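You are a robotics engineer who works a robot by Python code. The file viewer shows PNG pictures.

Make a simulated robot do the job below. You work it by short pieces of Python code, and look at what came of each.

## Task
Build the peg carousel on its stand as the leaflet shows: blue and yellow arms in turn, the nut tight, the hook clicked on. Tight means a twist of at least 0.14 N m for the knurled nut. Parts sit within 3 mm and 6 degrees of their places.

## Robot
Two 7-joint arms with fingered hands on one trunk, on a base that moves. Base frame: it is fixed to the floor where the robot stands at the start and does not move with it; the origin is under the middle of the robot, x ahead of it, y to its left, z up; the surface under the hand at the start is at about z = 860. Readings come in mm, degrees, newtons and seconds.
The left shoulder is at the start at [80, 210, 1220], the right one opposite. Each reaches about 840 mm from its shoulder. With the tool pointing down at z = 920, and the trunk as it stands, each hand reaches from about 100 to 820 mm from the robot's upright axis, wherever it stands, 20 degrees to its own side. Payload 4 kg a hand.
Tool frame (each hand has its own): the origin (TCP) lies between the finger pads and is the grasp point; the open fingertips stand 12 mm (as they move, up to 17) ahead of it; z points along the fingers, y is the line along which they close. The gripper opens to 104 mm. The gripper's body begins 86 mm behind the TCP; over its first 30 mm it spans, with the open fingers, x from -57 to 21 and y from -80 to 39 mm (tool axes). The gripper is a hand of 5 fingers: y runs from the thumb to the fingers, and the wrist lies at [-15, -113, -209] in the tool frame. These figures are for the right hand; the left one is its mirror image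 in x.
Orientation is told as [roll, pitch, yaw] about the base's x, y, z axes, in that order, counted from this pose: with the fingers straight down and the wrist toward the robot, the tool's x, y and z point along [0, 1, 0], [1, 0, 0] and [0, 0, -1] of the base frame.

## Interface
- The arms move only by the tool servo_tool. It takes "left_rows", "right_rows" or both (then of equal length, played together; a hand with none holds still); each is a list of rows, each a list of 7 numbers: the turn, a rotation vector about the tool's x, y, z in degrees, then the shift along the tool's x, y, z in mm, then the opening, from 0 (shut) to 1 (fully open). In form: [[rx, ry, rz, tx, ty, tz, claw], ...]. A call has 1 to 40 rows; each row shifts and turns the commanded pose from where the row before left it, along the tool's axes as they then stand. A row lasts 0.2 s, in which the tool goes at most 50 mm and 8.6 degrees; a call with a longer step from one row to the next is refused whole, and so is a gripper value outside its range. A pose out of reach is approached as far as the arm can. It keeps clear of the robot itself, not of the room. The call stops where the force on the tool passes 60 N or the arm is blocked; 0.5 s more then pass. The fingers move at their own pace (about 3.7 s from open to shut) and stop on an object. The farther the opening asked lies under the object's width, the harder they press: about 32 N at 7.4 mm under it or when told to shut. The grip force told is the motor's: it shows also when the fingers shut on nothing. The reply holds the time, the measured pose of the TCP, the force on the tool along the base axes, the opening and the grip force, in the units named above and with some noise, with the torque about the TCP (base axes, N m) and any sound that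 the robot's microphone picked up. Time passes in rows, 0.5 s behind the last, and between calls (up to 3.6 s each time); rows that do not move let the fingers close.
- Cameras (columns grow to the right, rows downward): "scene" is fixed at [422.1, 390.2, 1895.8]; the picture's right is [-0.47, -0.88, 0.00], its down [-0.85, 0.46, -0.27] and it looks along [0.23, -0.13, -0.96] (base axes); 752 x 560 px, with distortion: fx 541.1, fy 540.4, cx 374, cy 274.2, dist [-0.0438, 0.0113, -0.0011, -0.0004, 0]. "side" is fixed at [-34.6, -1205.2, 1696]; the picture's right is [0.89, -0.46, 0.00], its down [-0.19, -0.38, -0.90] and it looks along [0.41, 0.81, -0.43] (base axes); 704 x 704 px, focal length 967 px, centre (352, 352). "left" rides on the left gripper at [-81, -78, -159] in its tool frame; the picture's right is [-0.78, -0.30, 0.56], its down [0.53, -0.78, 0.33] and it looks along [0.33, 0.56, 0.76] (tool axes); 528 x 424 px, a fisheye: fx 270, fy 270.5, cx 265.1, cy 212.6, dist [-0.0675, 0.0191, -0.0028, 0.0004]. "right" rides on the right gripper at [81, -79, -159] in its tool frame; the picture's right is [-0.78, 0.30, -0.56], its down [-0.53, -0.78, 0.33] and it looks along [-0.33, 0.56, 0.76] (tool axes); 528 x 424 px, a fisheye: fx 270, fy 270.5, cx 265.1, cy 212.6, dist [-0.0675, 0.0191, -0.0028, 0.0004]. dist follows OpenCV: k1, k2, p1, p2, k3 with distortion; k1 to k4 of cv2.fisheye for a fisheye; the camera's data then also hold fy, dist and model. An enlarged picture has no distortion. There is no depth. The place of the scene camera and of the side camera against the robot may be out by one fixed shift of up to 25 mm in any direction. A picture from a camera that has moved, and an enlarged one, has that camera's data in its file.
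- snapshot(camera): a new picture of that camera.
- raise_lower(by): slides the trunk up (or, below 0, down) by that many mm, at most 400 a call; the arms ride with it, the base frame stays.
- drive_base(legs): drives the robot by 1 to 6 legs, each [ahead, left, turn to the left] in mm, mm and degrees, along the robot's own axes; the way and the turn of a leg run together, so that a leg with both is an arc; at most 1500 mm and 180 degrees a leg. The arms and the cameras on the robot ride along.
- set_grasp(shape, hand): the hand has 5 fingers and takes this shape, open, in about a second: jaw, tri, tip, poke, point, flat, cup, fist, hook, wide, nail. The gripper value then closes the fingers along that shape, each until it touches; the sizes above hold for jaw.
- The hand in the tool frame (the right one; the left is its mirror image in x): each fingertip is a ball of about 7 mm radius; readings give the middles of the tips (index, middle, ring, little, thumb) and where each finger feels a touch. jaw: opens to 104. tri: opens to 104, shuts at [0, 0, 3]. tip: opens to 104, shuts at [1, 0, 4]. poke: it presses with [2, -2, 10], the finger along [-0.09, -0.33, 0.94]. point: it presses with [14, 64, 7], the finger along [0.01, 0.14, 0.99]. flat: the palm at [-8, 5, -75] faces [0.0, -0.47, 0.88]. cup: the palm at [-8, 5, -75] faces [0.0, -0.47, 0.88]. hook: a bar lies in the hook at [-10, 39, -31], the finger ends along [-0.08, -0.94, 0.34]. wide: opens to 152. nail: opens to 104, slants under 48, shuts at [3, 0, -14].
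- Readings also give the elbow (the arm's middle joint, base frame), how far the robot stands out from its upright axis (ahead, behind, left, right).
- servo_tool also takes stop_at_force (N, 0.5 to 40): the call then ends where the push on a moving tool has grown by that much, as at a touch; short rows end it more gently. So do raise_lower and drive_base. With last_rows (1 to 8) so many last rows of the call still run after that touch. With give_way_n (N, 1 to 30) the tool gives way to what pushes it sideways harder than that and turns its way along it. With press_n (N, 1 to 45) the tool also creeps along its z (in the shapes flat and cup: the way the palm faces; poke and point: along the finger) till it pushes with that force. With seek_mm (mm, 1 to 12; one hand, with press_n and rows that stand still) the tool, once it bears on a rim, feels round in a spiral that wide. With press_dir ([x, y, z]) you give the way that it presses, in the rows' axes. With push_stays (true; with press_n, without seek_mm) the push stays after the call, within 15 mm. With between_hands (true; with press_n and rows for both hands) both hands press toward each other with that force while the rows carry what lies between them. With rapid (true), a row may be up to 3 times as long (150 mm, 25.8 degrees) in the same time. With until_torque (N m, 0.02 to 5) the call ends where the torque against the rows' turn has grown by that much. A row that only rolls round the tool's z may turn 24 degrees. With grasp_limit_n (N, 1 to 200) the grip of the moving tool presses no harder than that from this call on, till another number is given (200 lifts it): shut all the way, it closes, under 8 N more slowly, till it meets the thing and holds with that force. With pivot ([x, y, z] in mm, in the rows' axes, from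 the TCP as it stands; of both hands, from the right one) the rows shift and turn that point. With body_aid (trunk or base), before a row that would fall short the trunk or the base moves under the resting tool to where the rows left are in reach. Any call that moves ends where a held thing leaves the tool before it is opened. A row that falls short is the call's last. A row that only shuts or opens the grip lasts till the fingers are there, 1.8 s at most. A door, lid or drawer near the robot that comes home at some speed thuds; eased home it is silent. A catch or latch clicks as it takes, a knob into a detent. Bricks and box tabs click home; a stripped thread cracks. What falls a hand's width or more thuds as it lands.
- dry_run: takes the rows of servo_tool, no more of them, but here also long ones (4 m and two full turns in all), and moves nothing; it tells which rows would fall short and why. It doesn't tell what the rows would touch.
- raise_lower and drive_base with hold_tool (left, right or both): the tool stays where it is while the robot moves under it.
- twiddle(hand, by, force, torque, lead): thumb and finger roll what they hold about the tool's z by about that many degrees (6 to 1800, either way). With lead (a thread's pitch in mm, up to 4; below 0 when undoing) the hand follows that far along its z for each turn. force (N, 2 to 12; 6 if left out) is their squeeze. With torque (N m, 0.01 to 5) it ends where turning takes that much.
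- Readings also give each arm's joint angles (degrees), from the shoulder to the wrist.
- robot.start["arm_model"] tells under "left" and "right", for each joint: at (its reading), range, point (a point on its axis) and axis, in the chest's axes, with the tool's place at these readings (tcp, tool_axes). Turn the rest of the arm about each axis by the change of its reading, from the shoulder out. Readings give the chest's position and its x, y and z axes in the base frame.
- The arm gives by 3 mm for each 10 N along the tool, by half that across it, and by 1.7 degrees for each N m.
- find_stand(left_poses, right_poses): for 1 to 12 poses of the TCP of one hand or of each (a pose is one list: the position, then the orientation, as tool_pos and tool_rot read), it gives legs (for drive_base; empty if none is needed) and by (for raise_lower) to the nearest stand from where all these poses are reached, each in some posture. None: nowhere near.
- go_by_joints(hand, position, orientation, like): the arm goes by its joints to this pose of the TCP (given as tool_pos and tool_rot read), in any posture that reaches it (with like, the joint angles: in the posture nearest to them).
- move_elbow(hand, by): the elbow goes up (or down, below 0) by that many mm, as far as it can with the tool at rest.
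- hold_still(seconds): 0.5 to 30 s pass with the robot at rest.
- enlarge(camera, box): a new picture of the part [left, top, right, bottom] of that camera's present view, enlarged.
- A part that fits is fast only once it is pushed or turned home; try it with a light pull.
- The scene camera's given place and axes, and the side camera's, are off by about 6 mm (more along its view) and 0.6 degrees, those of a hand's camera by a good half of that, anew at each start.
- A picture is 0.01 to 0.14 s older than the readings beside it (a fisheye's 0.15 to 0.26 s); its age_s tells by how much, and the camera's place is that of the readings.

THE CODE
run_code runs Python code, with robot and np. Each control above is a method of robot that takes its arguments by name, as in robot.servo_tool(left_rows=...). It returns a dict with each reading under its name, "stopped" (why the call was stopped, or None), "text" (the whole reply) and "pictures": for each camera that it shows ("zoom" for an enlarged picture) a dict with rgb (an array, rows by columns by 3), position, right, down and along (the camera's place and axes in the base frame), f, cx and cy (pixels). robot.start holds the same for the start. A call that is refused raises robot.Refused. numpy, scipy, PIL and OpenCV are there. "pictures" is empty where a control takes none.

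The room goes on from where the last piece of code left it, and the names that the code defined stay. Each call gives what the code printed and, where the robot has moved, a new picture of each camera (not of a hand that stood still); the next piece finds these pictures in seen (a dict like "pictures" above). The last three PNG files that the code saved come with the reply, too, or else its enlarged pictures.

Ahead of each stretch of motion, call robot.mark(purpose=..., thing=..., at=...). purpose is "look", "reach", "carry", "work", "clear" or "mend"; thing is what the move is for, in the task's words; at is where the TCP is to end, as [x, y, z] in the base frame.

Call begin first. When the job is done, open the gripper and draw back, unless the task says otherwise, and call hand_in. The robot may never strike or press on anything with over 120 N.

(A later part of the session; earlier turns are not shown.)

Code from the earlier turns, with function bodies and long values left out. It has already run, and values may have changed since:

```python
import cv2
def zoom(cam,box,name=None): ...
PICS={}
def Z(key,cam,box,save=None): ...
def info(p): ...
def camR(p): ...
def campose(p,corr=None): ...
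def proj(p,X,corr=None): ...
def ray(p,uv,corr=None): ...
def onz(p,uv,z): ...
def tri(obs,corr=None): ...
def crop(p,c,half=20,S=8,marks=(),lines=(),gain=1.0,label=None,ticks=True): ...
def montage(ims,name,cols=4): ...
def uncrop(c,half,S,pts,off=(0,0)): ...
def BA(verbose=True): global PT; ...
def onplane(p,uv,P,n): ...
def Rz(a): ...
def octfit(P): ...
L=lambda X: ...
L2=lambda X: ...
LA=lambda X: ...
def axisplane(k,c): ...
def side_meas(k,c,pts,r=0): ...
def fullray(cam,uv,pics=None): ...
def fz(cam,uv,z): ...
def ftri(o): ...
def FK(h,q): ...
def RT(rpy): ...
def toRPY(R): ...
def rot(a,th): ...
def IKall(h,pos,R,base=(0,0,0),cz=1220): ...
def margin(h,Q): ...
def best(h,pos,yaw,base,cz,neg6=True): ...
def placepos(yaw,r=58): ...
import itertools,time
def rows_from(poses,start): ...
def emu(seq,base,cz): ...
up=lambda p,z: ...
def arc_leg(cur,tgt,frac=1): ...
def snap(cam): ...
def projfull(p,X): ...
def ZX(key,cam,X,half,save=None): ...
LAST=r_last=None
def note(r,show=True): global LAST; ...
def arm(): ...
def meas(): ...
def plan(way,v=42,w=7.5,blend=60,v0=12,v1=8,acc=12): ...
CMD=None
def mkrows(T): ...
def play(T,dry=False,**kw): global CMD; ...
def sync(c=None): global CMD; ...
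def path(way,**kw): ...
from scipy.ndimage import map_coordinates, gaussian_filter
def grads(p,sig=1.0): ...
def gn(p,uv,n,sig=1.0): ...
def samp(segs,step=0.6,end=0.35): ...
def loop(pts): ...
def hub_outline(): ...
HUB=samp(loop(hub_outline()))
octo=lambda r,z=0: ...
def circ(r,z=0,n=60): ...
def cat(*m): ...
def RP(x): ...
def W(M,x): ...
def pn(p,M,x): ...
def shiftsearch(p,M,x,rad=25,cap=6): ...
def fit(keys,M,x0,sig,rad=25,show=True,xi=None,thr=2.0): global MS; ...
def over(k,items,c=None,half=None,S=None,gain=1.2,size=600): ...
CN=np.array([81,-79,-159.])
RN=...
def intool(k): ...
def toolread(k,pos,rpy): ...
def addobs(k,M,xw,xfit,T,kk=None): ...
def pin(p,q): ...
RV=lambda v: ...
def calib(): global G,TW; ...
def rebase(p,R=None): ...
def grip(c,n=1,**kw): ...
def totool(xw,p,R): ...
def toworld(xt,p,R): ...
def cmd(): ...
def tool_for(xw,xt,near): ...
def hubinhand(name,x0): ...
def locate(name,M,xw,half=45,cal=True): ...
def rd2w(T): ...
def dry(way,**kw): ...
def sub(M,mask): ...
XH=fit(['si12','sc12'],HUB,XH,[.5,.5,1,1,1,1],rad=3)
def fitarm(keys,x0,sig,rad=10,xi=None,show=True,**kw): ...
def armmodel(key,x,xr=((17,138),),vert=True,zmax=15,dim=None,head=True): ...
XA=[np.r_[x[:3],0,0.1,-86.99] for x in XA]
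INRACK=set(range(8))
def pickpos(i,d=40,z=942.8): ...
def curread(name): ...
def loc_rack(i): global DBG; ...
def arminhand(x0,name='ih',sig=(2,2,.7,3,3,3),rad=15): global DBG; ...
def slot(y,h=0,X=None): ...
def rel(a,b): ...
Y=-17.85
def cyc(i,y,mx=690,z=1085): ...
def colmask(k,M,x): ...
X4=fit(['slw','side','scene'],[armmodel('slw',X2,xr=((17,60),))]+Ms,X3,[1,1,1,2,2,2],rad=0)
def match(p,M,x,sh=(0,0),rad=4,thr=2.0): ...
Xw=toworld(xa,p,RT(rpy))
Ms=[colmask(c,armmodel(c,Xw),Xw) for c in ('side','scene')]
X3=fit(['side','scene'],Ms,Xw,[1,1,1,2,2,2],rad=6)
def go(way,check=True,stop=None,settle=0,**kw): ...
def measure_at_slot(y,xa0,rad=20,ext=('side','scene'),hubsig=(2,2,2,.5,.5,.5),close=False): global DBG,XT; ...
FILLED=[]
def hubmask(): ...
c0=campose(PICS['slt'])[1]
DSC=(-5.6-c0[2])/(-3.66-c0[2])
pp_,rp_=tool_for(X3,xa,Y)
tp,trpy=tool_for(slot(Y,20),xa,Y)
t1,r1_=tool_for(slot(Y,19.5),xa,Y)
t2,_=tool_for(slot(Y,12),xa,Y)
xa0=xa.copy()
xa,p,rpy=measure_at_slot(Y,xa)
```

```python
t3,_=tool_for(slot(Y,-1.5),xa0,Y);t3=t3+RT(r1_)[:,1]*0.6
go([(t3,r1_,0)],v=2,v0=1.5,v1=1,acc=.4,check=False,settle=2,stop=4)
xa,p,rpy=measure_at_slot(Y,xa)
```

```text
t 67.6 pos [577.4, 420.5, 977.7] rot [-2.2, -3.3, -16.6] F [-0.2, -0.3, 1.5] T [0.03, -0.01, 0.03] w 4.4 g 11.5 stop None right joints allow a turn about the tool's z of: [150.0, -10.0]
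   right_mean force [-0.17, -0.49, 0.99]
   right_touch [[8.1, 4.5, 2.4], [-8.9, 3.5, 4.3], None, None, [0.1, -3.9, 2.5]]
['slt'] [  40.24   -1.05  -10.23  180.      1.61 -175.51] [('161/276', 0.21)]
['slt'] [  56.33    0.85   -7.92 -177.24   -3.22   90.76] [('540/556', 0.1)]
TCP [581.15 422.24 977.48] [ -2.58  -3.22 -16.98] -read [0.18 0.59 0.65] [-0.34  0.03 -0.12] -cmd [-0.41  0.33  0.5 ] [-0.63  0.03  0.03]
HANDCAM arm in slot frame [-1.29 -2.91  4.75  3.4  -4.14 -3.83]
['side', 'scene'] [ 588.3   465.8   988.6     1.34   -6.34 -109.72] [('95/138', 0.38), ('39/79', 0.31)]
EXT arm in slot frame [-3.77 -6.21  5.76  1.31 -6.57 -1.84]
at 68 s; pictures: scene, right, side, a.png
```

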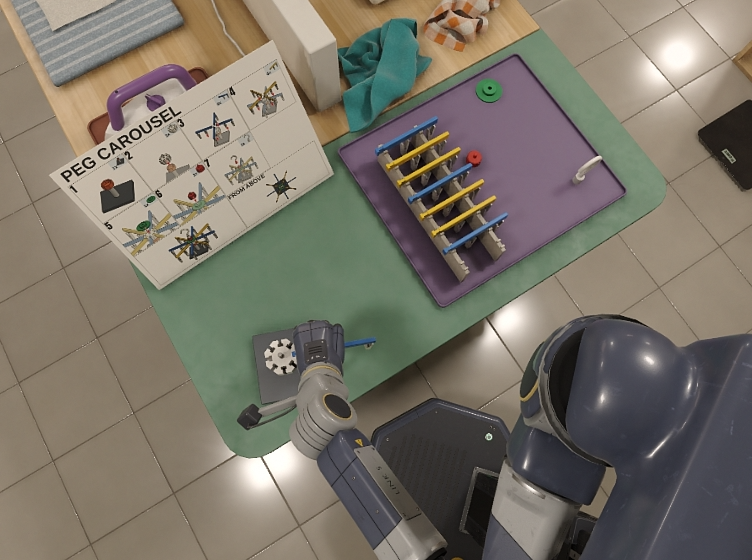

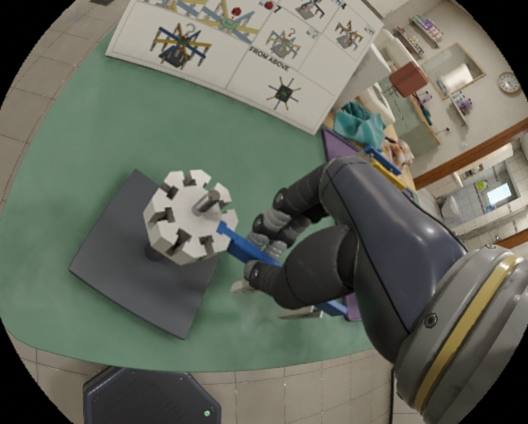

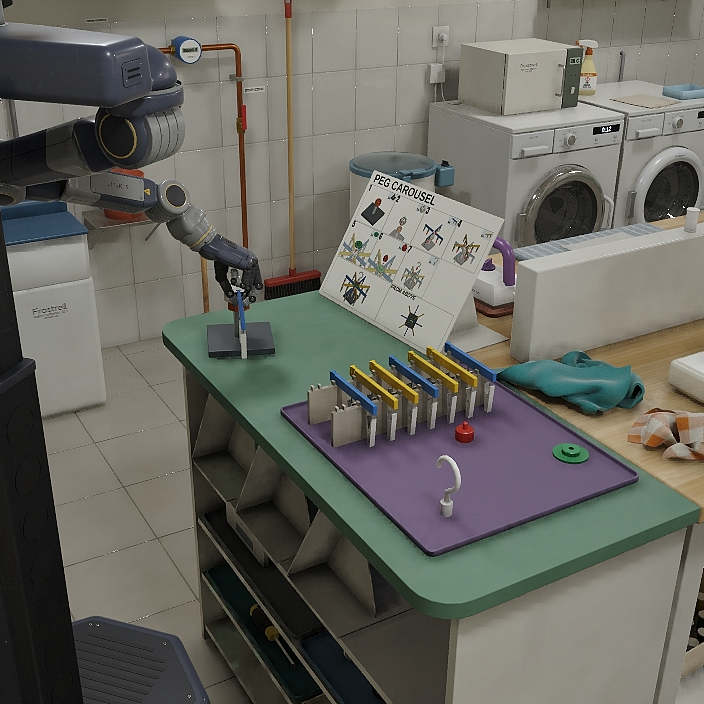

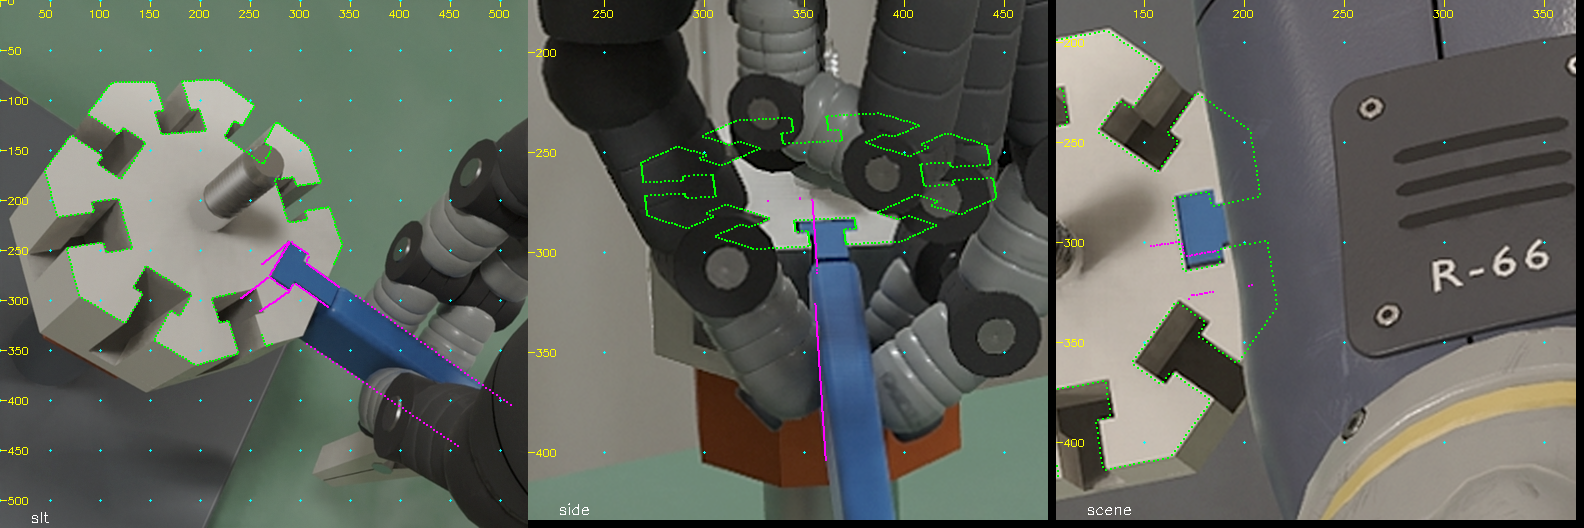

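```python
rebase(p)
def midpt(i,y,z,mx=680): return np.array([max(mx,(pickpos(i)[0]+placepos(y)[0])/2),270,z])
def leave_to(i,colour_done,colour_next,mx=680):
    y=CMD[5]
    robot.mark(purpose='clear',thing=colour_done+' arm',at=[float(v) for v in up(CMD,1030)])
    grip(0.17)
    robot.mark(purpose='reach',thing=colour_next+' arm',at=[float(v) for v in pickpos(i)])
    off=OFFR-(CMD[:3]-np.array(LAST['right_tool_pos']))   # reading offset known at the rack
    go([(up(CMD,1032),CMD[3:6],0.17),(midpt(i,y,1030,mx),(y+3)/2,0.15),(pickpos(i,z=1000)-off,3,0.14),(pickpos(i,z=964)-off,3,0.14)],v=45,w=8,blend=[22,150,28],v0=8,v1=3,acc=10,settle=2);arm()
    loc_rack(i)
OFFR=np.array([1.3,1.6,0.])
def check_hub(name='b.png'):
    global XH
    ZX('hs','scene',XH[:3],100);ZX('hi','side',XH[:3],95)
    M=sub(HUB,hubmask());X=fit(['hs','hi'],M,XH,[.5,.5,.5,1,1,1],rad=4)
    its=[]
    for y in FILLED:
        x0=slot(y,0,X);Ms=[colmask(c,armmodel(c,x0,vert=False),x0) for c in ('hs','hi')]
        x=fit(['hs','hi'],Ms,x0,[.5,.5,1,1,2,2],rad=0,show=False);print(round(y),rel(x,x0));its.append(x)
    montage([crop('hs',(376,280),280,1,ticks=False),crop('hi',(352,380),320,1,ticks=False)],name)
    return X
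print(dry([(up(CMD,1030),-17),(midpt(4,-17,1030),-7)]+cyc(4,162.15,690)+cyc(1,72.15,710)[:-1])[:150])
print(dry([(up(CMD,1030),-17),(midpt(4,-17,1030),-7)]+cyc(4,162.15,690)+cyc(7,-107.85,710)[:-1])[:150])
FILLED.append(Y);INRACK.discard(0)
leave_to(4,'blue','blue')
X=check_hub()
```

```text
every row is in reach
every row is in reach
t 69.1 pos [577.5, 420.6, 977.5] rot [-2.3, -3.3, -16.6] F [-0.2, -0.1, 0.4] T [0.02, 0.03, -0.01] w 18.3 g 0.0 stop None right joints allow a turn about the tool's z of: [150.0, -10.0]
   right_mean force [-0.07, -0.24, 0.07]
t 73.5 pos [756.8, 94.9, 960.9] rot [-0.4, 0.2, 3.3] F [-0.1, -0.2, 0.5] T [0.02, 0.01, 0.02] w 16.4 g 0.1 stop None right joints allow a turn about the tool's z of: [200.0, -130.0]
   right_mean force [0.18, -0.08, -0.2]
q [6.6, 34.5, 87.7, 96.3, -3.8, -76.1, -59.0] elbow [475.0, 320.0, 1119.8] chest [152.8, 292.5, 1370.0] tips [[9.2, 14.0, 4.2], [-9.1, 14.6, 4.3], [-25.0, -7.4, -55.4], [-35.2, -7.5, -61.8], [0.9, -15.9, 3.1]]
['rkt'] [  42.32   -1.96   16.52 -179.58   -0.52  179.84] [('585/618', 0.14)]
TCP [758.92  95.62 962.79] [-0.42  0.42  2.85] -read [ 0.41 -0.58  1.17] -cmd [-0.27 -2.15 -1.19]
['hs', 'hi'] [597.48 474.02 983.84   3.94   0.01 -17.93] [('574/591', 0.15), ('521/591', 0.14)]
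-18 [-0.01  0.3  -0.02 -0.4  -0.54 -0.12]
at 74 s; pictures: scene, right, side, b.png
```

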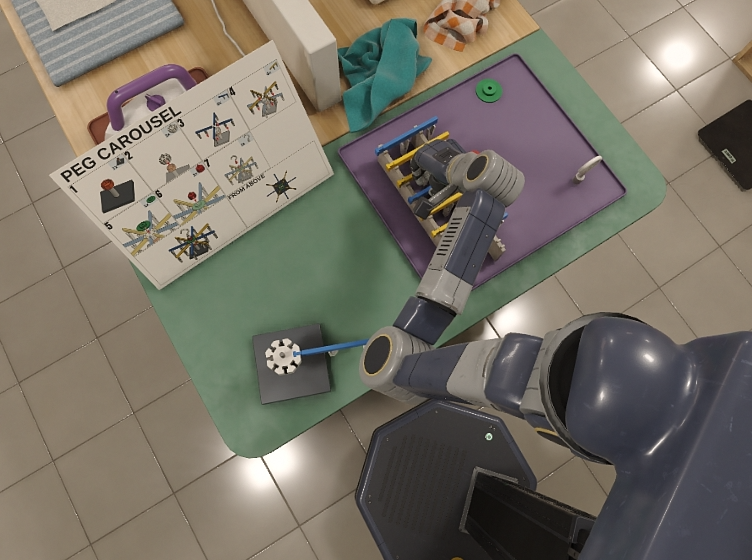

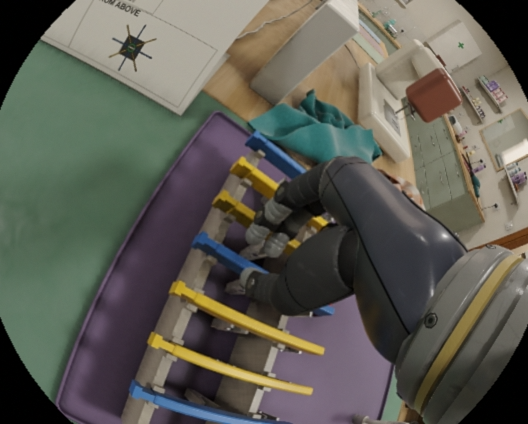

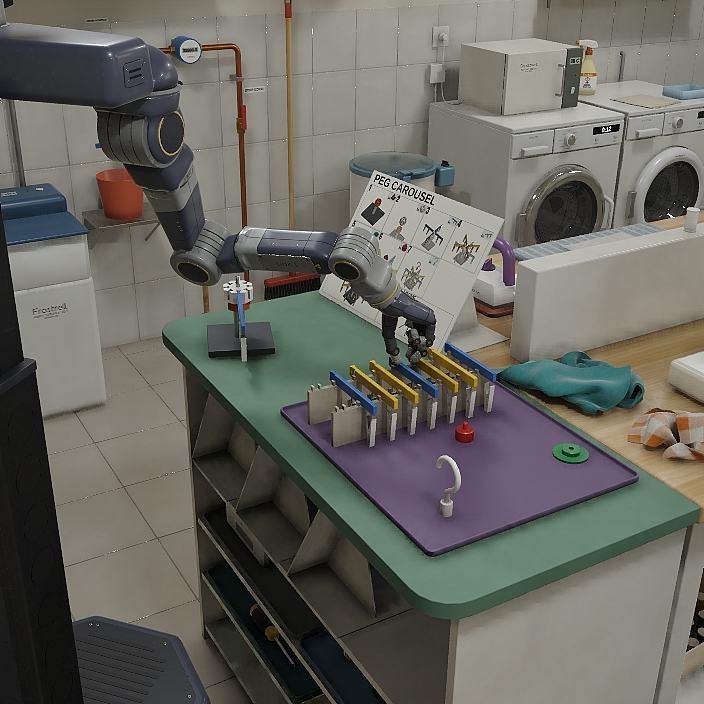

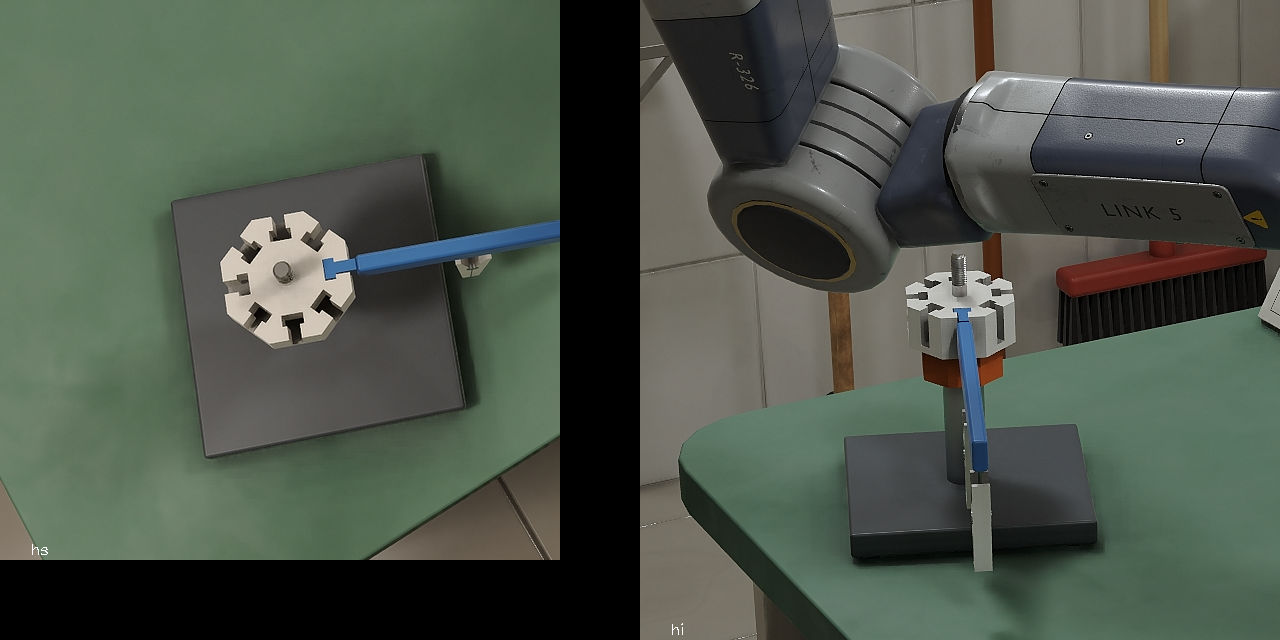

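```python
XH0=XH.copy();XH=X
ARMBOX=[((0,-4.6,-20),(141,4.6,0)),((59,-5,-84),(77,5,-18)),((122,-5,-84),(140,5,-18))]
def boxpts(lo,hi,st=6): return np.array(list(itertools.product(*[np.linspace(a,b,max(2,int((b-a)/st)+1)) for a,b in zip(lo,hi)])))
ARMPTS=np.vstack([boxpts(*b) for b in ARMBOX])
def dbox(P,x,lo,hi):
    q=(P-x[:3])@RP(x);return np.linalg.norm(np.maximum(0,np.maximum(np.array(lo)-q,q-np.array(hi))),axis=1).min()
def clearance(T,pts,skip=(0,0)):
    obs=[('hub',XH,(-30,-30,-110),(30,30,0)),('stud',XH,(-4,-4,0),(4,4,25))]
    obs+=[('placed%d'%y,slot(y),*b) for y in FILLED for b in ARMBOX]+[('rack%d'%j,XA[j],*b) for j in INRACK for b in ARMBOX]
    obs+=[('rail',XA[0],(a,-15,-84),(a+8,295,-10)) for a in (14,97)]
    TT=np.vstack([CMD[None],T]);out={}
    nl=np.cross([56.6,-410.7,0],[147,19,262]);nl/=np.linalg.norm(nl)
    for s in np.arange(skip[0],len(TT)-1-skip[1]+.01,0.25):
        t=np.array([np.interp(s,np.arange(len(TT)),TT[:,j]) for j in range(6)]);P=pts@RT(t[3:]).T+t[:3]
        for n,x,lo,hi in obs: out[n]=min(out.get(n,(999,0)),(round(dbox(P,x,lo,hi)),float(s)))
        out['leaflet']=min(out.get('leaflet',(999,0)),(round(((P-[905,227,860])@nl).min()),float(s)))
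    return {k:v for k,v in out.items() if v[0]<30}
def pick(i,col,z=943.3):
    robot.mark(purpose='reach',thing=col+' arm',at=[float(v) for v in pickpos(i)])
    o=RP(XA[i])[:,1]*-0.3
    go([(pickpos(i,z=956)+o,3,0.14),(pickpos(i,z=z)+o,3,0.14)],v=6,v0=5,v1=1.5,acc=2.5,blend=4,stop=4,check=False)
    if LAST['stopped']: raise RuntimeError('stopped')
    grip(0,1,grasp_limit_n=12);INRACK.discard(i)
    return arminhand(totool(XA[i],*cmd()),sig=(3,3,3,3,3,3))
XANOM=np.array([39.88,0.68,-5.6,176.8,-2.15,-179.15])
def carry(y,col,vias,xa,h=27,lift=1052,run=True):
    tp,trpy=tool_for(slot(y,h),xa,y)
    robot.mark(purpose='carry',thing=col+' arm',at=[float(v) for v in tool_for(slot(y,0),xa,y)[0]])
    tp=tp-(OFFS-(CMD[:3]-np.array(LAST['right_tool_pos'])))
    way=[(up(CMD,lift),3,0)]+[(np.array(v[:3],float),v[3],0) for v in vias]+[(up(tp,max(1035,vias[-1][2]-10)),trpy,0),(tp,trpy,0)]
    kw=dict(v=40,w=7.5,blend=[20]+[110]*len(vias)+[25],v0=5,v1=3,acc=9)
    T=path(way,**kw);c=clearance(T,ARMPTS@RP(xa).T+xa[:3],(3,0));print(len(T),c)
    if min([v[0] for v in c.values()]+[99])<4: raise RuntimeError('too close')
    if run: go(way,settle=4,**kw);arm()
OFFS=np.array([2.8,1.6,0.])
xg=pick(4,'blue');montage([DBG],'b.png')
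Y=162.15
carry(Y,'blue',[(735,400,1052,105)],XANOM,h=29)
xa,p,rpy=measure_at_slot(Y,XANOM)
```

```text
t 74.8 pos [756.4, 98.3, 944.2] rot [0.4, -0.2, 3.1] F [-1.0, 0.5, 0.2] T [0.02, -0.04, 0.01] w 16.4 g 0.0 stop None right joints allow a turn about the tool's z of: [200.0, -140.0]
t 76.3 pos [756.3, 98.1, 944.5] rot [0.4, -0.2, 3.1] F [0.0, 1.4, -0.1] T [-0.01, -0.01, -0.01] w 2.3 g 11.9 stop None right joints allow a turn about the tool's z of: [200.0, -140.0]
   right_mean force [0.43, -0.11, 0.37]
   right_touch [[7.8, 3.4, 4.6], [-7.4, 4.1, 4.0], None, None, [-0.5, -4.5, 3.1]]
['iht'] [ 38.13   1.23  -0.35 177.77   0.39 180.02] [('232/276', 0.12)]
29 {'hub': (8, 29.0), 'stud': (10, 26.75), 'rack3': (24, 3.0), 'rack5': (22, 7.75), 'rack6': (28, 10.0), 'rail': (14, 3.0)}
t 83.1 pos [606.9, 525.1, 1012.3] rot [-6.6, -3.1, 163.2] F [-0.2, -0.1, 0.3] T [-0.07, -0.02, 0.02] w 2.2 g 12.4 stop None right joints allow a turn about the tool's z of: [200.0, -90.0]
   right_mean force [0.09, -0.28, -0.21]
   right_touch [[8.0, 4.3, 3.8], [-7.7, 4.6, 3.9], None, None, [-0.5, -3.1, 3.1]]
q [22.2, 41.5, -26.7, 64.6, 59.2, -111.0, -105.8] elbow [530.8, 262.8, 1133.0] chest [152.9, 295.4, 1369.5] tips [[8.4, 8.8, 3.7], [-8.2, 9.4, 4.1], [-24.5, -4.9, -65.1], [-36.2, -5.5, -69.8], [0.3, -8.9, 3.1]]
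['slt'] [  37.9     2.01    0.49  176.74   -0.34 -179.48] [('244/276', 0.1)]
['slt'] [ 57.2   -3.39  21.75 177.16   2.98 -89.4 ] [('465/533', 0.14)]
TCP [ 611.45  526.44 1012.37] [ -6.82  -2.9  163.02] -read [1.28 0.4  0.01] [-0.19  0.19  0.06] -cmd [-0.26  2.09  0.98] [-0.68  0.21 -0.11]
HANDCAM arm in slot frame [ 0.83  3.36 24.36 -0.28 -2.51  0.1 ]
['scene'] [ 599.68  489.82 1009.25    0.17   -8.76   72.46] [('166/187', 0.12)]
EXT arm in slot frame [ 0.68  2.78 24.28  0.19 -4.82  0.39]
at 83 s; pictures: scene, right, side, b.png, a.png
```

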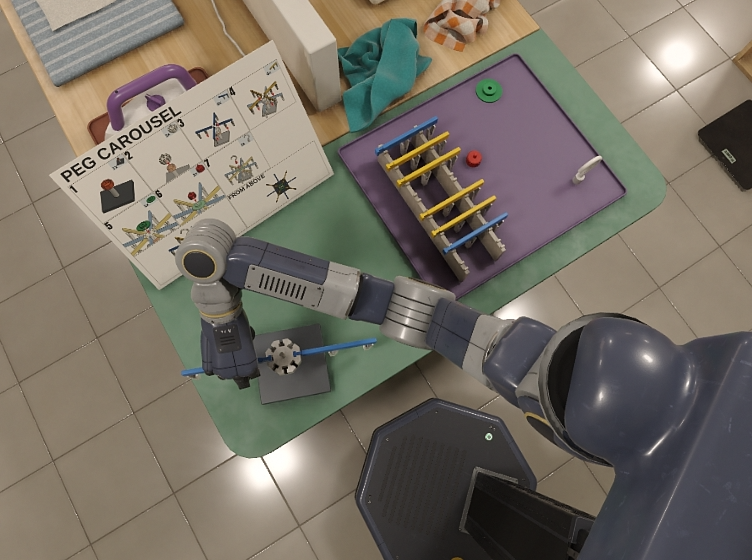

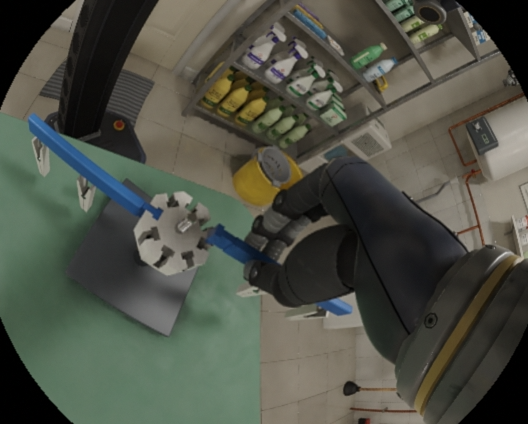

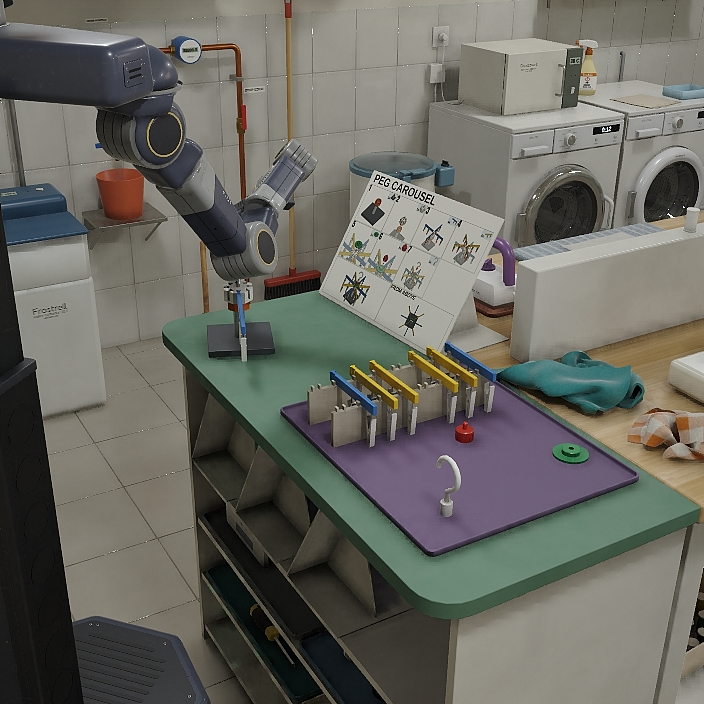

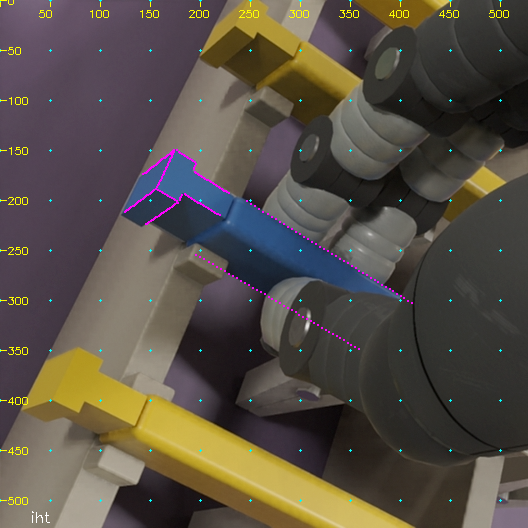

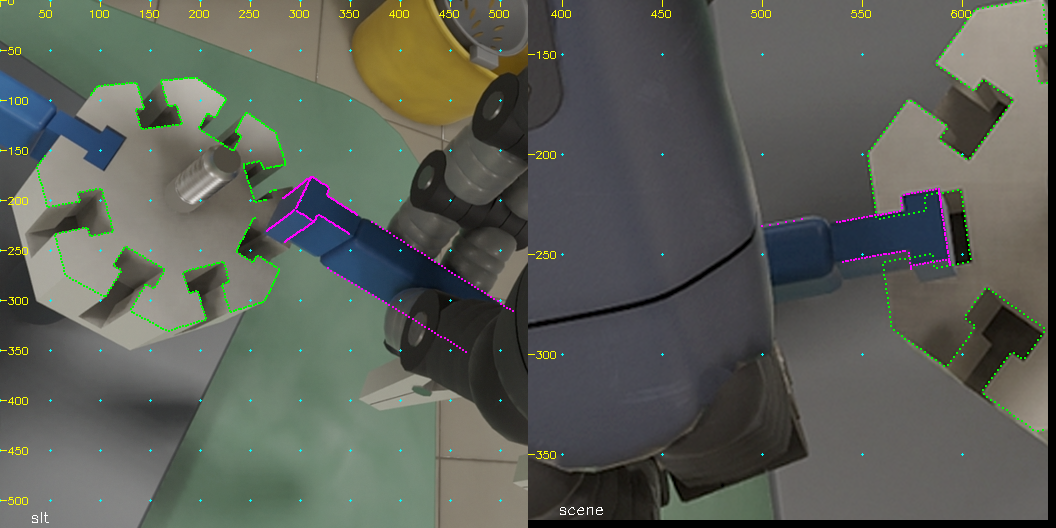

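```python
def measure_at_slot(y,xa0,rad=20,ext=('side','scene'),hubsig=(2,2,2,.5,.5,.5),zmax=15):
    global DBG,XT
    Xw=toworld(xa0,*cmd());kw=dict(xr=((17,60),),zmax=max(zmax,1),vert=zmax>2)
    ZX('sl','right',(Xw[:3]+RP(Xw)@[25,0,0]+XH[:3])/2,75);k=intool('sl');Tr=curread('sl')
    xf=fitarm(k,xa0,(3,3,3,3,3,3),rad=15,show=False,**kw);xf=fitarm(k,xf,(3,3,3,3,3,3),rad=0,**kw)
    xa=xf.copy();c0=campose(PICS[k])[1];xa[:3]=c0+(xf[:3]-c0)*DSC
    box=np.array([[a,b,c] for a in (-.5,80) for b in (-5,5) for c in (.5,-20.5)])@RP(xa).T+xa[:3]
    hull=cv2.convexHull(proj(PICS[k],box).astype(np.float32));x0=totool(XH,*Tr)
    Mh=sub(HUB,hubmask()&np.array([cv2.pointPolygonTest(hull,(float(u),float(v)),True)<-3 for u,v in proj(PICS[k],W(HUB,x0)[0])]))
    XT=fit(k,Mh,x0,hubsig,rad=rad)
    p,rpy=tool_for(XH,XT,CMD[5]);print('TCP',p,rpy,'-read',p-Tr[0],(rpy-toRPY(Tr[1])+180)%360-180,'-cmd',p-CMD[:3],rpy-CMD[3:6])
    R=RT(rpy);Xw=toworld(xa,p,R);print('HANDCAM arm in slot frame',rel(Xw,slot(y)))
    q=dict(PICS[k]);q.update(position=R@CN+p,right=R@RN[:,0],down=R@RN[:,1],along=R@RN[:,2]);PICS['slw']=q
    ks=['slw'];Ms=[armmodel('slw',Xw,**kw)]
    for c in ext:
        ZX(c,c,Xw[:3]+RP(Xw)@[60,0,-10],60);m=colmask(c,armmodel(c,Xw,zmax=kw['zmax'],vert=kw['vert']),Xw)
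        if len(m[0])>40: ks.append(c);Ms.append(m)
    X2=Xw
    if len(ks)>1:
        X2=fit(ks,Ms,Xw,[1,1,1,1,1,1],rad=6,show=False);X2=fit(ks,Ms,Xw,[1,1,1,1,1,1],rad=0,xi=X2);print('ALL arm in slot frame',rel(X2,slot(y)))
    montage([over('slw',[(Ms[0],X2),(Mh,XH)],c=(264,264),half=220,S=1)]+[over(c,[(m,X2),(HUB,XH)],c=proj(PICS[c],X2[:3]+RP(X2)@[45,0,-8]),half=220,S=1) for c,m in zip(ks[1:],Ms[1:])],'a.png')
    xa=totool(X2,p,R);print('in hand',xa)
    return xa,p,rpy
def soft(p,rpy,g): CMD[:6]+=g*(np.r_[p,rpy]-CMD[:6])
def lineup(y,xa,p,rpy,g=1,h=21):
    soft(p,rpy,g);tp,trpy=tool_for(slot(y,h),xa,y)
    go([(tp,trpy,0)],v=3,v0=3,v1=1,acc=1.5,check=False,settle=3)
    return measure_at_slot(y,xa)
xa,p,rpy=measure_at_slot(Y,xa)
xa,p,rpy=lineup(Y,xa,p,rpy)
```

```text
['slt'] [  37.95    2.08    0.66  176.79   -0.36 -179.48] [('244/276', 0.1)]
['slt'] [ 57.25  -3.3   21.97 177.12   2.98 -89.41] [('464/531', 0.16)]
TCP [ 611.55  526.41 1012.62] [ -6.86  -2.89 163.01] -read [1.38 0.37 0.26] [-0.22  0.2   0.05] -cmd [-0.16  2.06  1.23] [-0.72  0.22 -0.12]
HANDCAM arm in slot frame [ 0.82  3.33 24.42 -0.24 -2.53  0.1 ]
['slw', 'scene'] [ 599.51  489.73 1010.1     0.44   -6.44   72.1 ] [('239/276', 0.26), ('144/193', 0.12)]
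ALL arm in slot frame [ 0.6   2.91 25.13  0.44 -2.5   0.03]
in hand [  38.63    0.67   -2.08  177.46   -0.38 -179.42]
t 84.6 pos [609.4, 522.1, 1006.8] rot [-4.0, -2.3, 163.2] F [-0.4, -0.2, 0.1] T [-0.01, 0.0, -0.02] w 2.2 g 11.6 stop None right joints allow a turn about the tool's z of: [200.0, -90.0]
   right_mean force [-0.54, 0.01, -0.18]
   right_touch [[7.8, 3.8, 3.4], [-8.8, 3.9, 3.7], None, None, [0.4, -4.0, 3.2]]
['slt'] [  37.98    2.01    0.55  176.73   -0.33 -179.51] [('238/276', 0.11)]
['slt'] [ 54.71  -0.79  19.99 179.69   2.18 -89.34] [('414/494', 0.15)]
TCP [ 613.2   524.72 1007.87] [ -4.27  -2.13 162.89] -read [0.9  0.48 0.76] [-0.16  0.16 -0.07] -cmd [-1.08 -0.56  1.1 ] [0.07 0.36 0.06]
HANDCAM arm in slot frame [-0.63  1.14 21.59 -1.09  0.01  0.18]
['slw', 'scene'] [ 601.23  487.85 1007.26   -0.31   -3.94   72.14] [('236/276', 0.28), ('189/193', 0.12)]
ALL arm in slot frame [-0.85  0.69 22.39 -0.31 -0.01  0.07]
in hand [  38.7     0.57   -2.26  177.51   -0.3  -179.4 ]
at 85 s; pictures: scene, right, side, a.png
```

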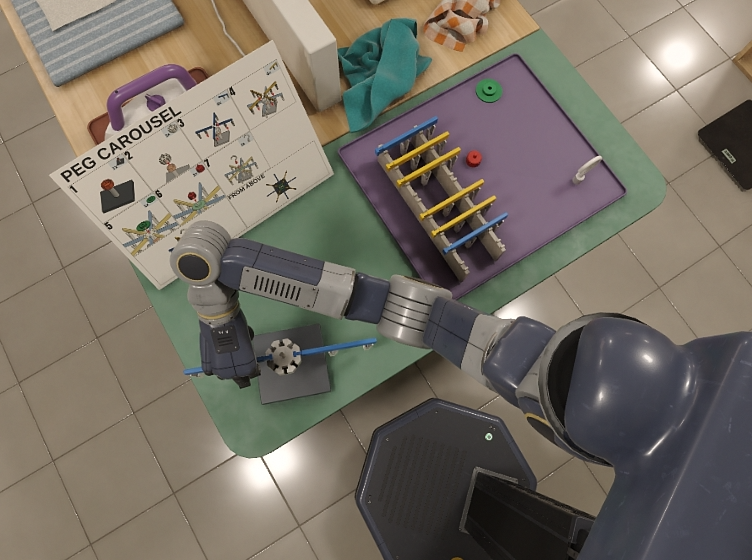

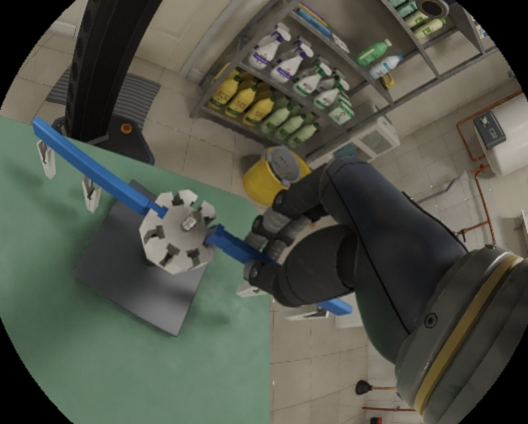

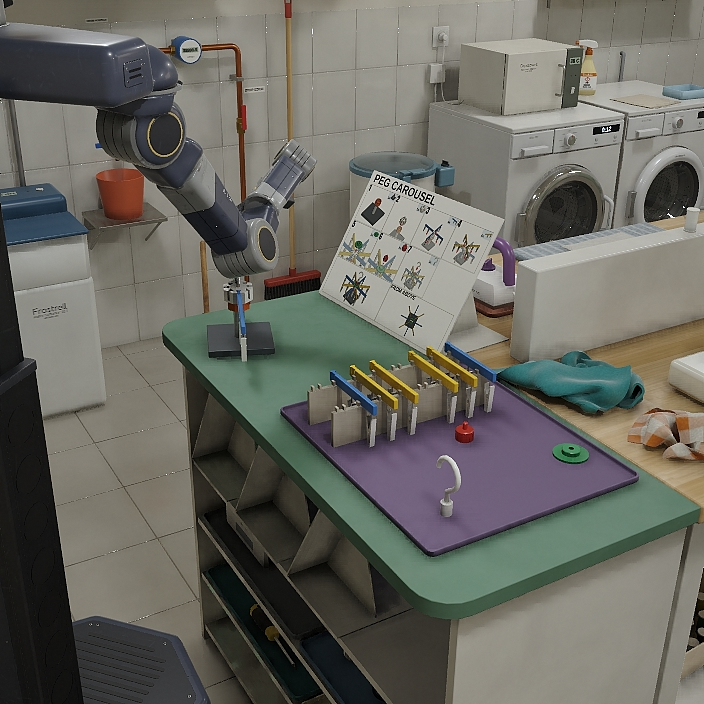

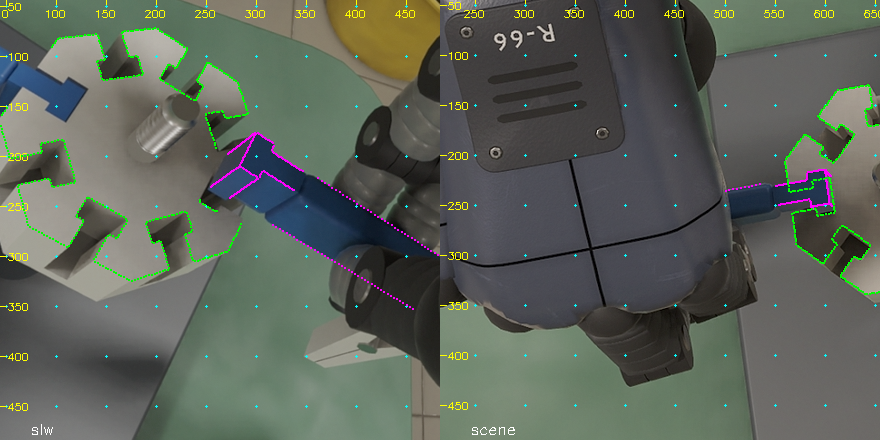

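```python
def enter(y,col,xa,p,rpy,g=0.7):
    soft(p,rpy,g)
    robot.mark(purpose='work',thing=col+' arm',at=[float(v) for v in tool_for(slot(y,0),xa,y)[0]])
    t1,r1=tool_for(slot(y,19.8),xa,y);t2,_=tool_for(slot(y,12),xa,y)
    go([(t1,r1,0),(t2,r1,0)],v=1.8,v0=1,v1=1.2,acc=.3,blend=.5,check=False,settle=1,stop=3)
    return measure_at_slot(y,xa,zmax=9)
xa0=xa.copy()
xa,p,rpy=enter(Y,'blue',xa,p,rpy)
```

```text
t 86.4 pos [609.2, 523.6, 998.3] rot [-4.0, -2.8, 163.2] F [0.2, 0.1, -0.6] T [0.01, -0.02, -0.01] w 2.2 g 11.4 stop None right joints allow a turn about the tool's z of: [200.0, -90.0]
   right_touch [[8.7, 4.0, 4.5], [-8.1, 3.9, 4.3], None, None, [-0.4, -4.0, 3.1]]
['slt'] [  37.98    1.26    0.23  176.99   -0.58 -180.14] [('247/276', 0.1)]
['slt'] [ 55.43  -0.35  10.03 179.64   2.76 -89.39] [('421/492', 0.15)]
TCP [613.83 526.03 998.03] [ -4.33  -2.71 162.88] -read [1.77 1.12 0.63] [-0.27  0.1   0.  ] -cmd [-0.54  0.05  0.47] [-0.06 -0.27  0.04]
HANDCAM arm in slot frame [ 0.14  0.2  11.92 -0.26  0.18  0.78]
['slw', 'side', 'scene'] [602.27 489.17 997.05  -0.38  -3.78  72.83] [('246/276', 0.22), ('49/61', 0.51), ('209/223', 0.23)]
ALL arm in slot frame [ 0.03  0.11 12.09 -0.34  0.16  0.77]
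in hand [ 38.59   0.15  -1.94 176.91  -0.55 179.87]
at 86 s; pictures: scene, right, side, a.png
```

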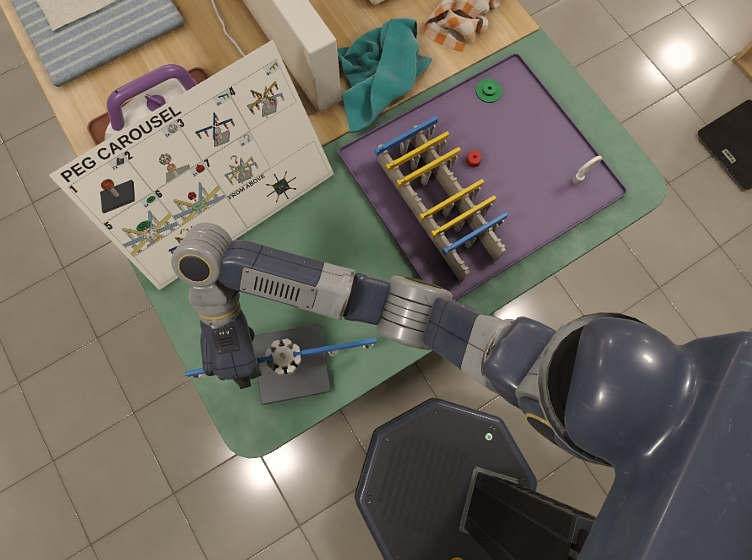

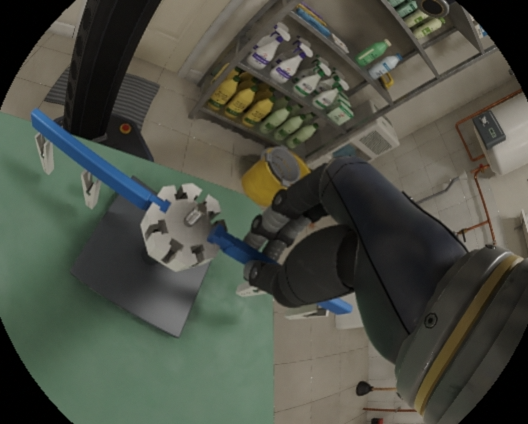

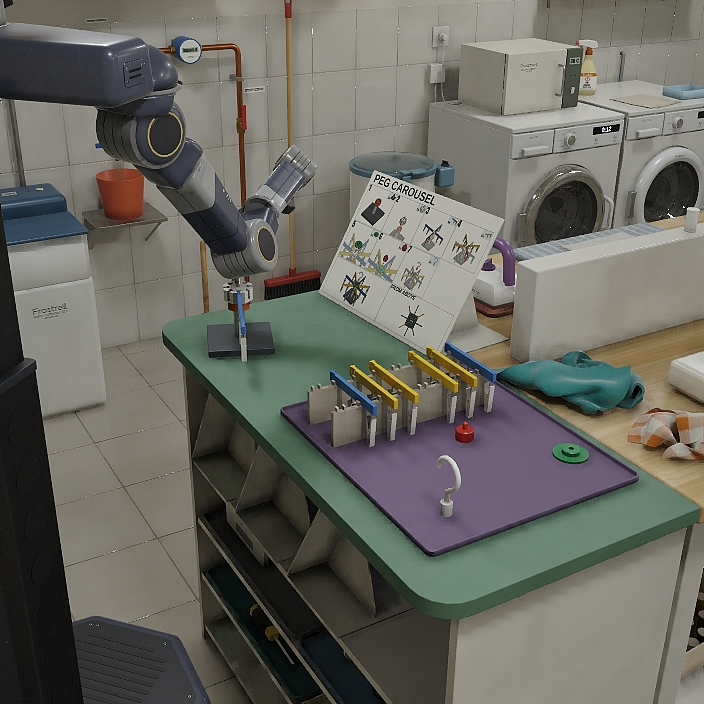

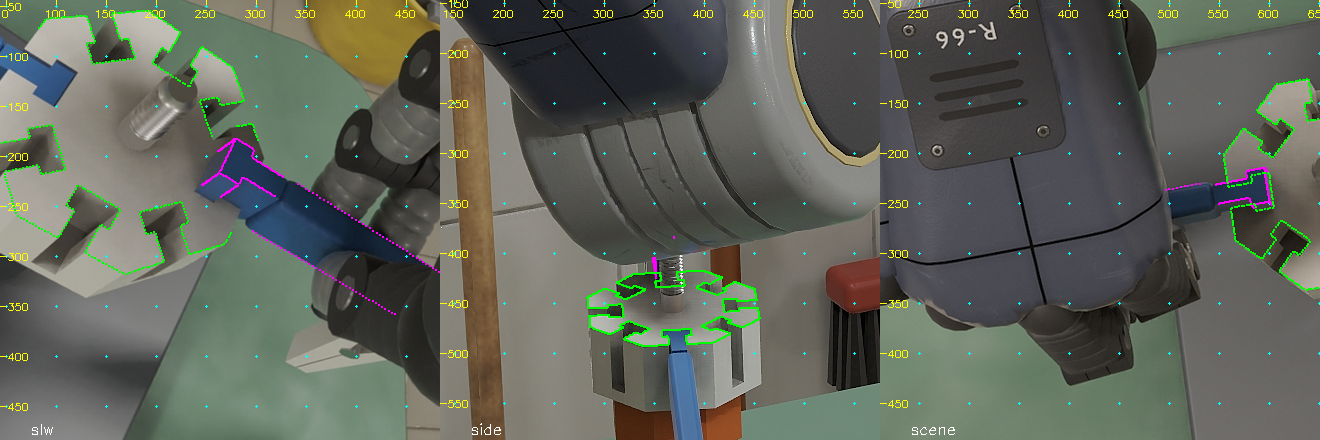

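```python
def seat(y,xa,level=False):
    t3,r3=tool_for(slot(y,0 if level else -1.3),xa,y);way=[(t3,r3,0)]
    if level:
        t4,r4=tool_for(slot(y,-1.3,XH0),xa,y);way.append((t4,r4,0))
    go(way,v=2.2,w=1.2,v0=1.5,v1=1,acc=.4,blend=1,check=False,settle=2,stop=5)
    ZX('sl','right',slot(y)[:3],45);ZX('scene','scene',XH[:3],60);ZX('side','side',XH[:3],60)
    fit(['scene','side'],sub(HUB,hubmask()),XH0 if level else XH,[1,1,1,2,2,1],rad=8)
    montage([crop('sl',(264,264),220,1,gain=1.3,ticks=False),crop('scene',(376,280),110,2,ticks=False),crop('side',(352,370),110,2,ticks=False)],'a.png')
soft(p,rpy,0.5)
seat(Y,xa0,True)
```

```text
t 89.2 pos [611.3, 527.0, 978.9] rot [-0.3, -2.6, 163.1] F [-0.6, 2.4, 0.6] T [0.02, 0.01, 0.01] w 2.7 g 11.9 stop None right joints allow a turn about the tool's z of: [300.0, -80.0]
   right_mean force [0.85, 1.66, 1.05]
   right_touch [[9.7, 4.3, 3.7], [-8.8, 3.0, 3.7], None, None, [0.7, -2.9, 3.4]]
['scene', 'side'] [597.92 475.67 982.87   0.23  -0.03 -17.92] [('585/591', 0.18), ('530/591', 0.11)]
at 89 s; pictures: scene, right, side, a.png
```

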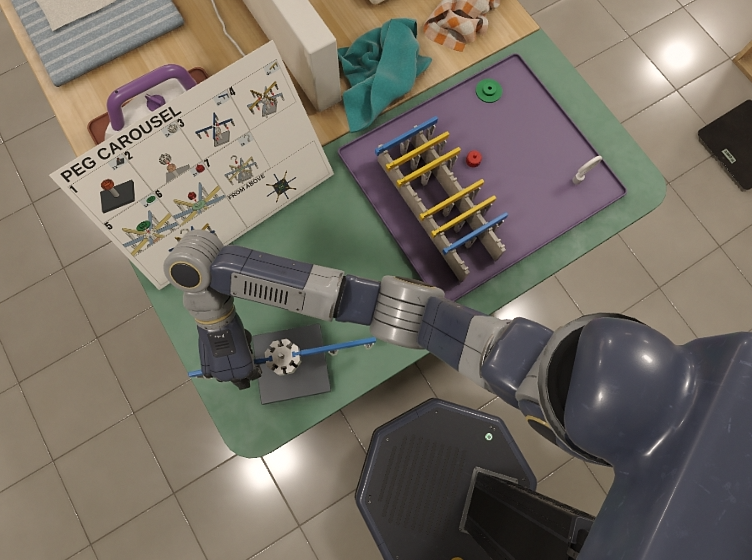

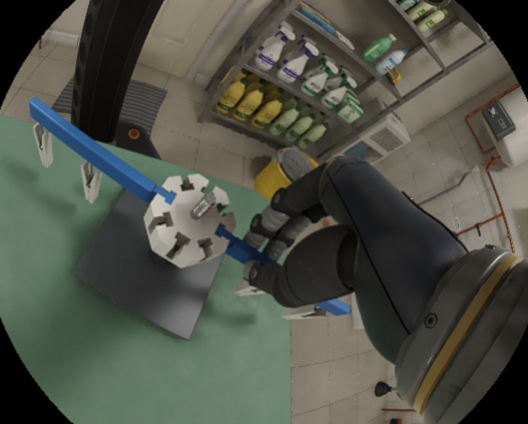

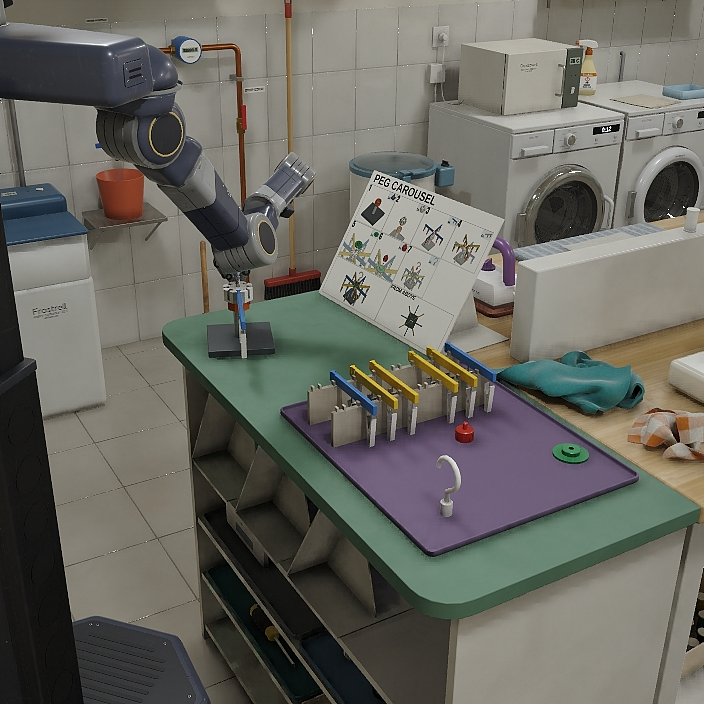

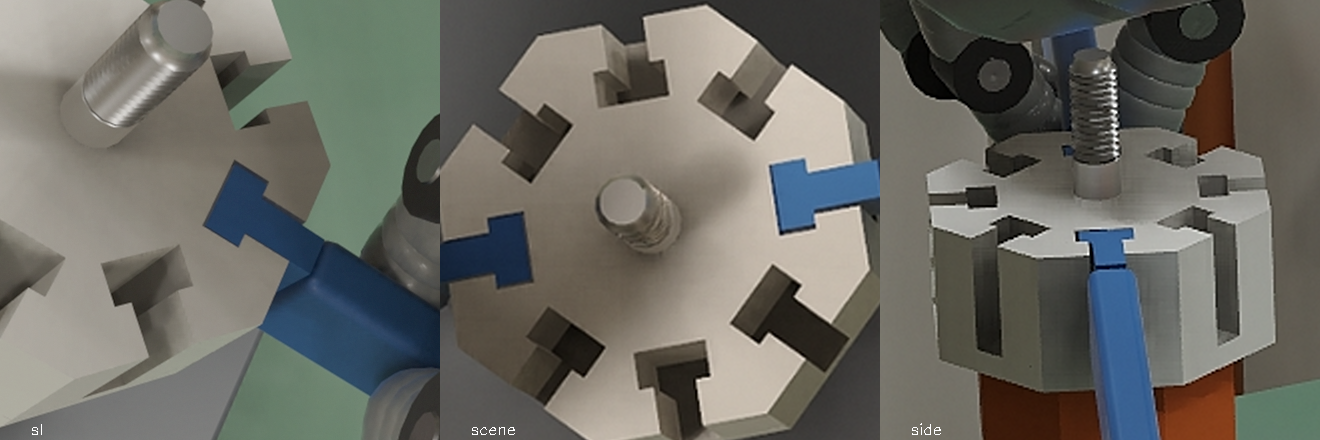

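```python
FILLED.append(Y);XH=XH0.copy()
def cyc(i,y,mx=700,z=1055):
    mid=np.array([max(mx,(pickpos(i)[0]+placepos(y)[0])/2),290,z])
    return [(pickpos(i,z=1000),3),(pickpos(i),3),(pickpos(i,z=1050),3),(mid,(3+y)/2),(up(placepos(y),z),y),(placepos(y),y),(up(placepos(y),1030),y),(up(mid,1030),(3+y)/2)]
def ret(i,mx=680): return [(up(CMD,1032),CMD[3:6]),(midpt(i,CMD[5],1030,mx),(3+CMD[5])/2)]
for a,b in (((1,72.15,700,1055),(7,-107.85,700,1080)),((7,-107.85,700,1080),(1,72.15,700,1055)),((1,-107.85,700,1080),(7,72.15,700,1055)),((7,72.15,700,1055),(1,-107.85,700,1080))):
    print(a,b,dry(ret(a[0])+cyc(*a)+cyc(*b)[:-1])[:150])
```

```text
(1, 72.15, 700, 1055) (7, -107.85, 700, 1080) every row is in reach
(7, -107.85, 700, 1080) (1, 72.15, 700, 1055) every row is in reach
(1, -107.85, 700, 1080) (7, 72.15, 700, 1055) every row is in reach
(7, 72.15, 700, 1055) (1, -107.85, 700, 1080) every row is in reach
at 89 s; pictures: scene, side
```

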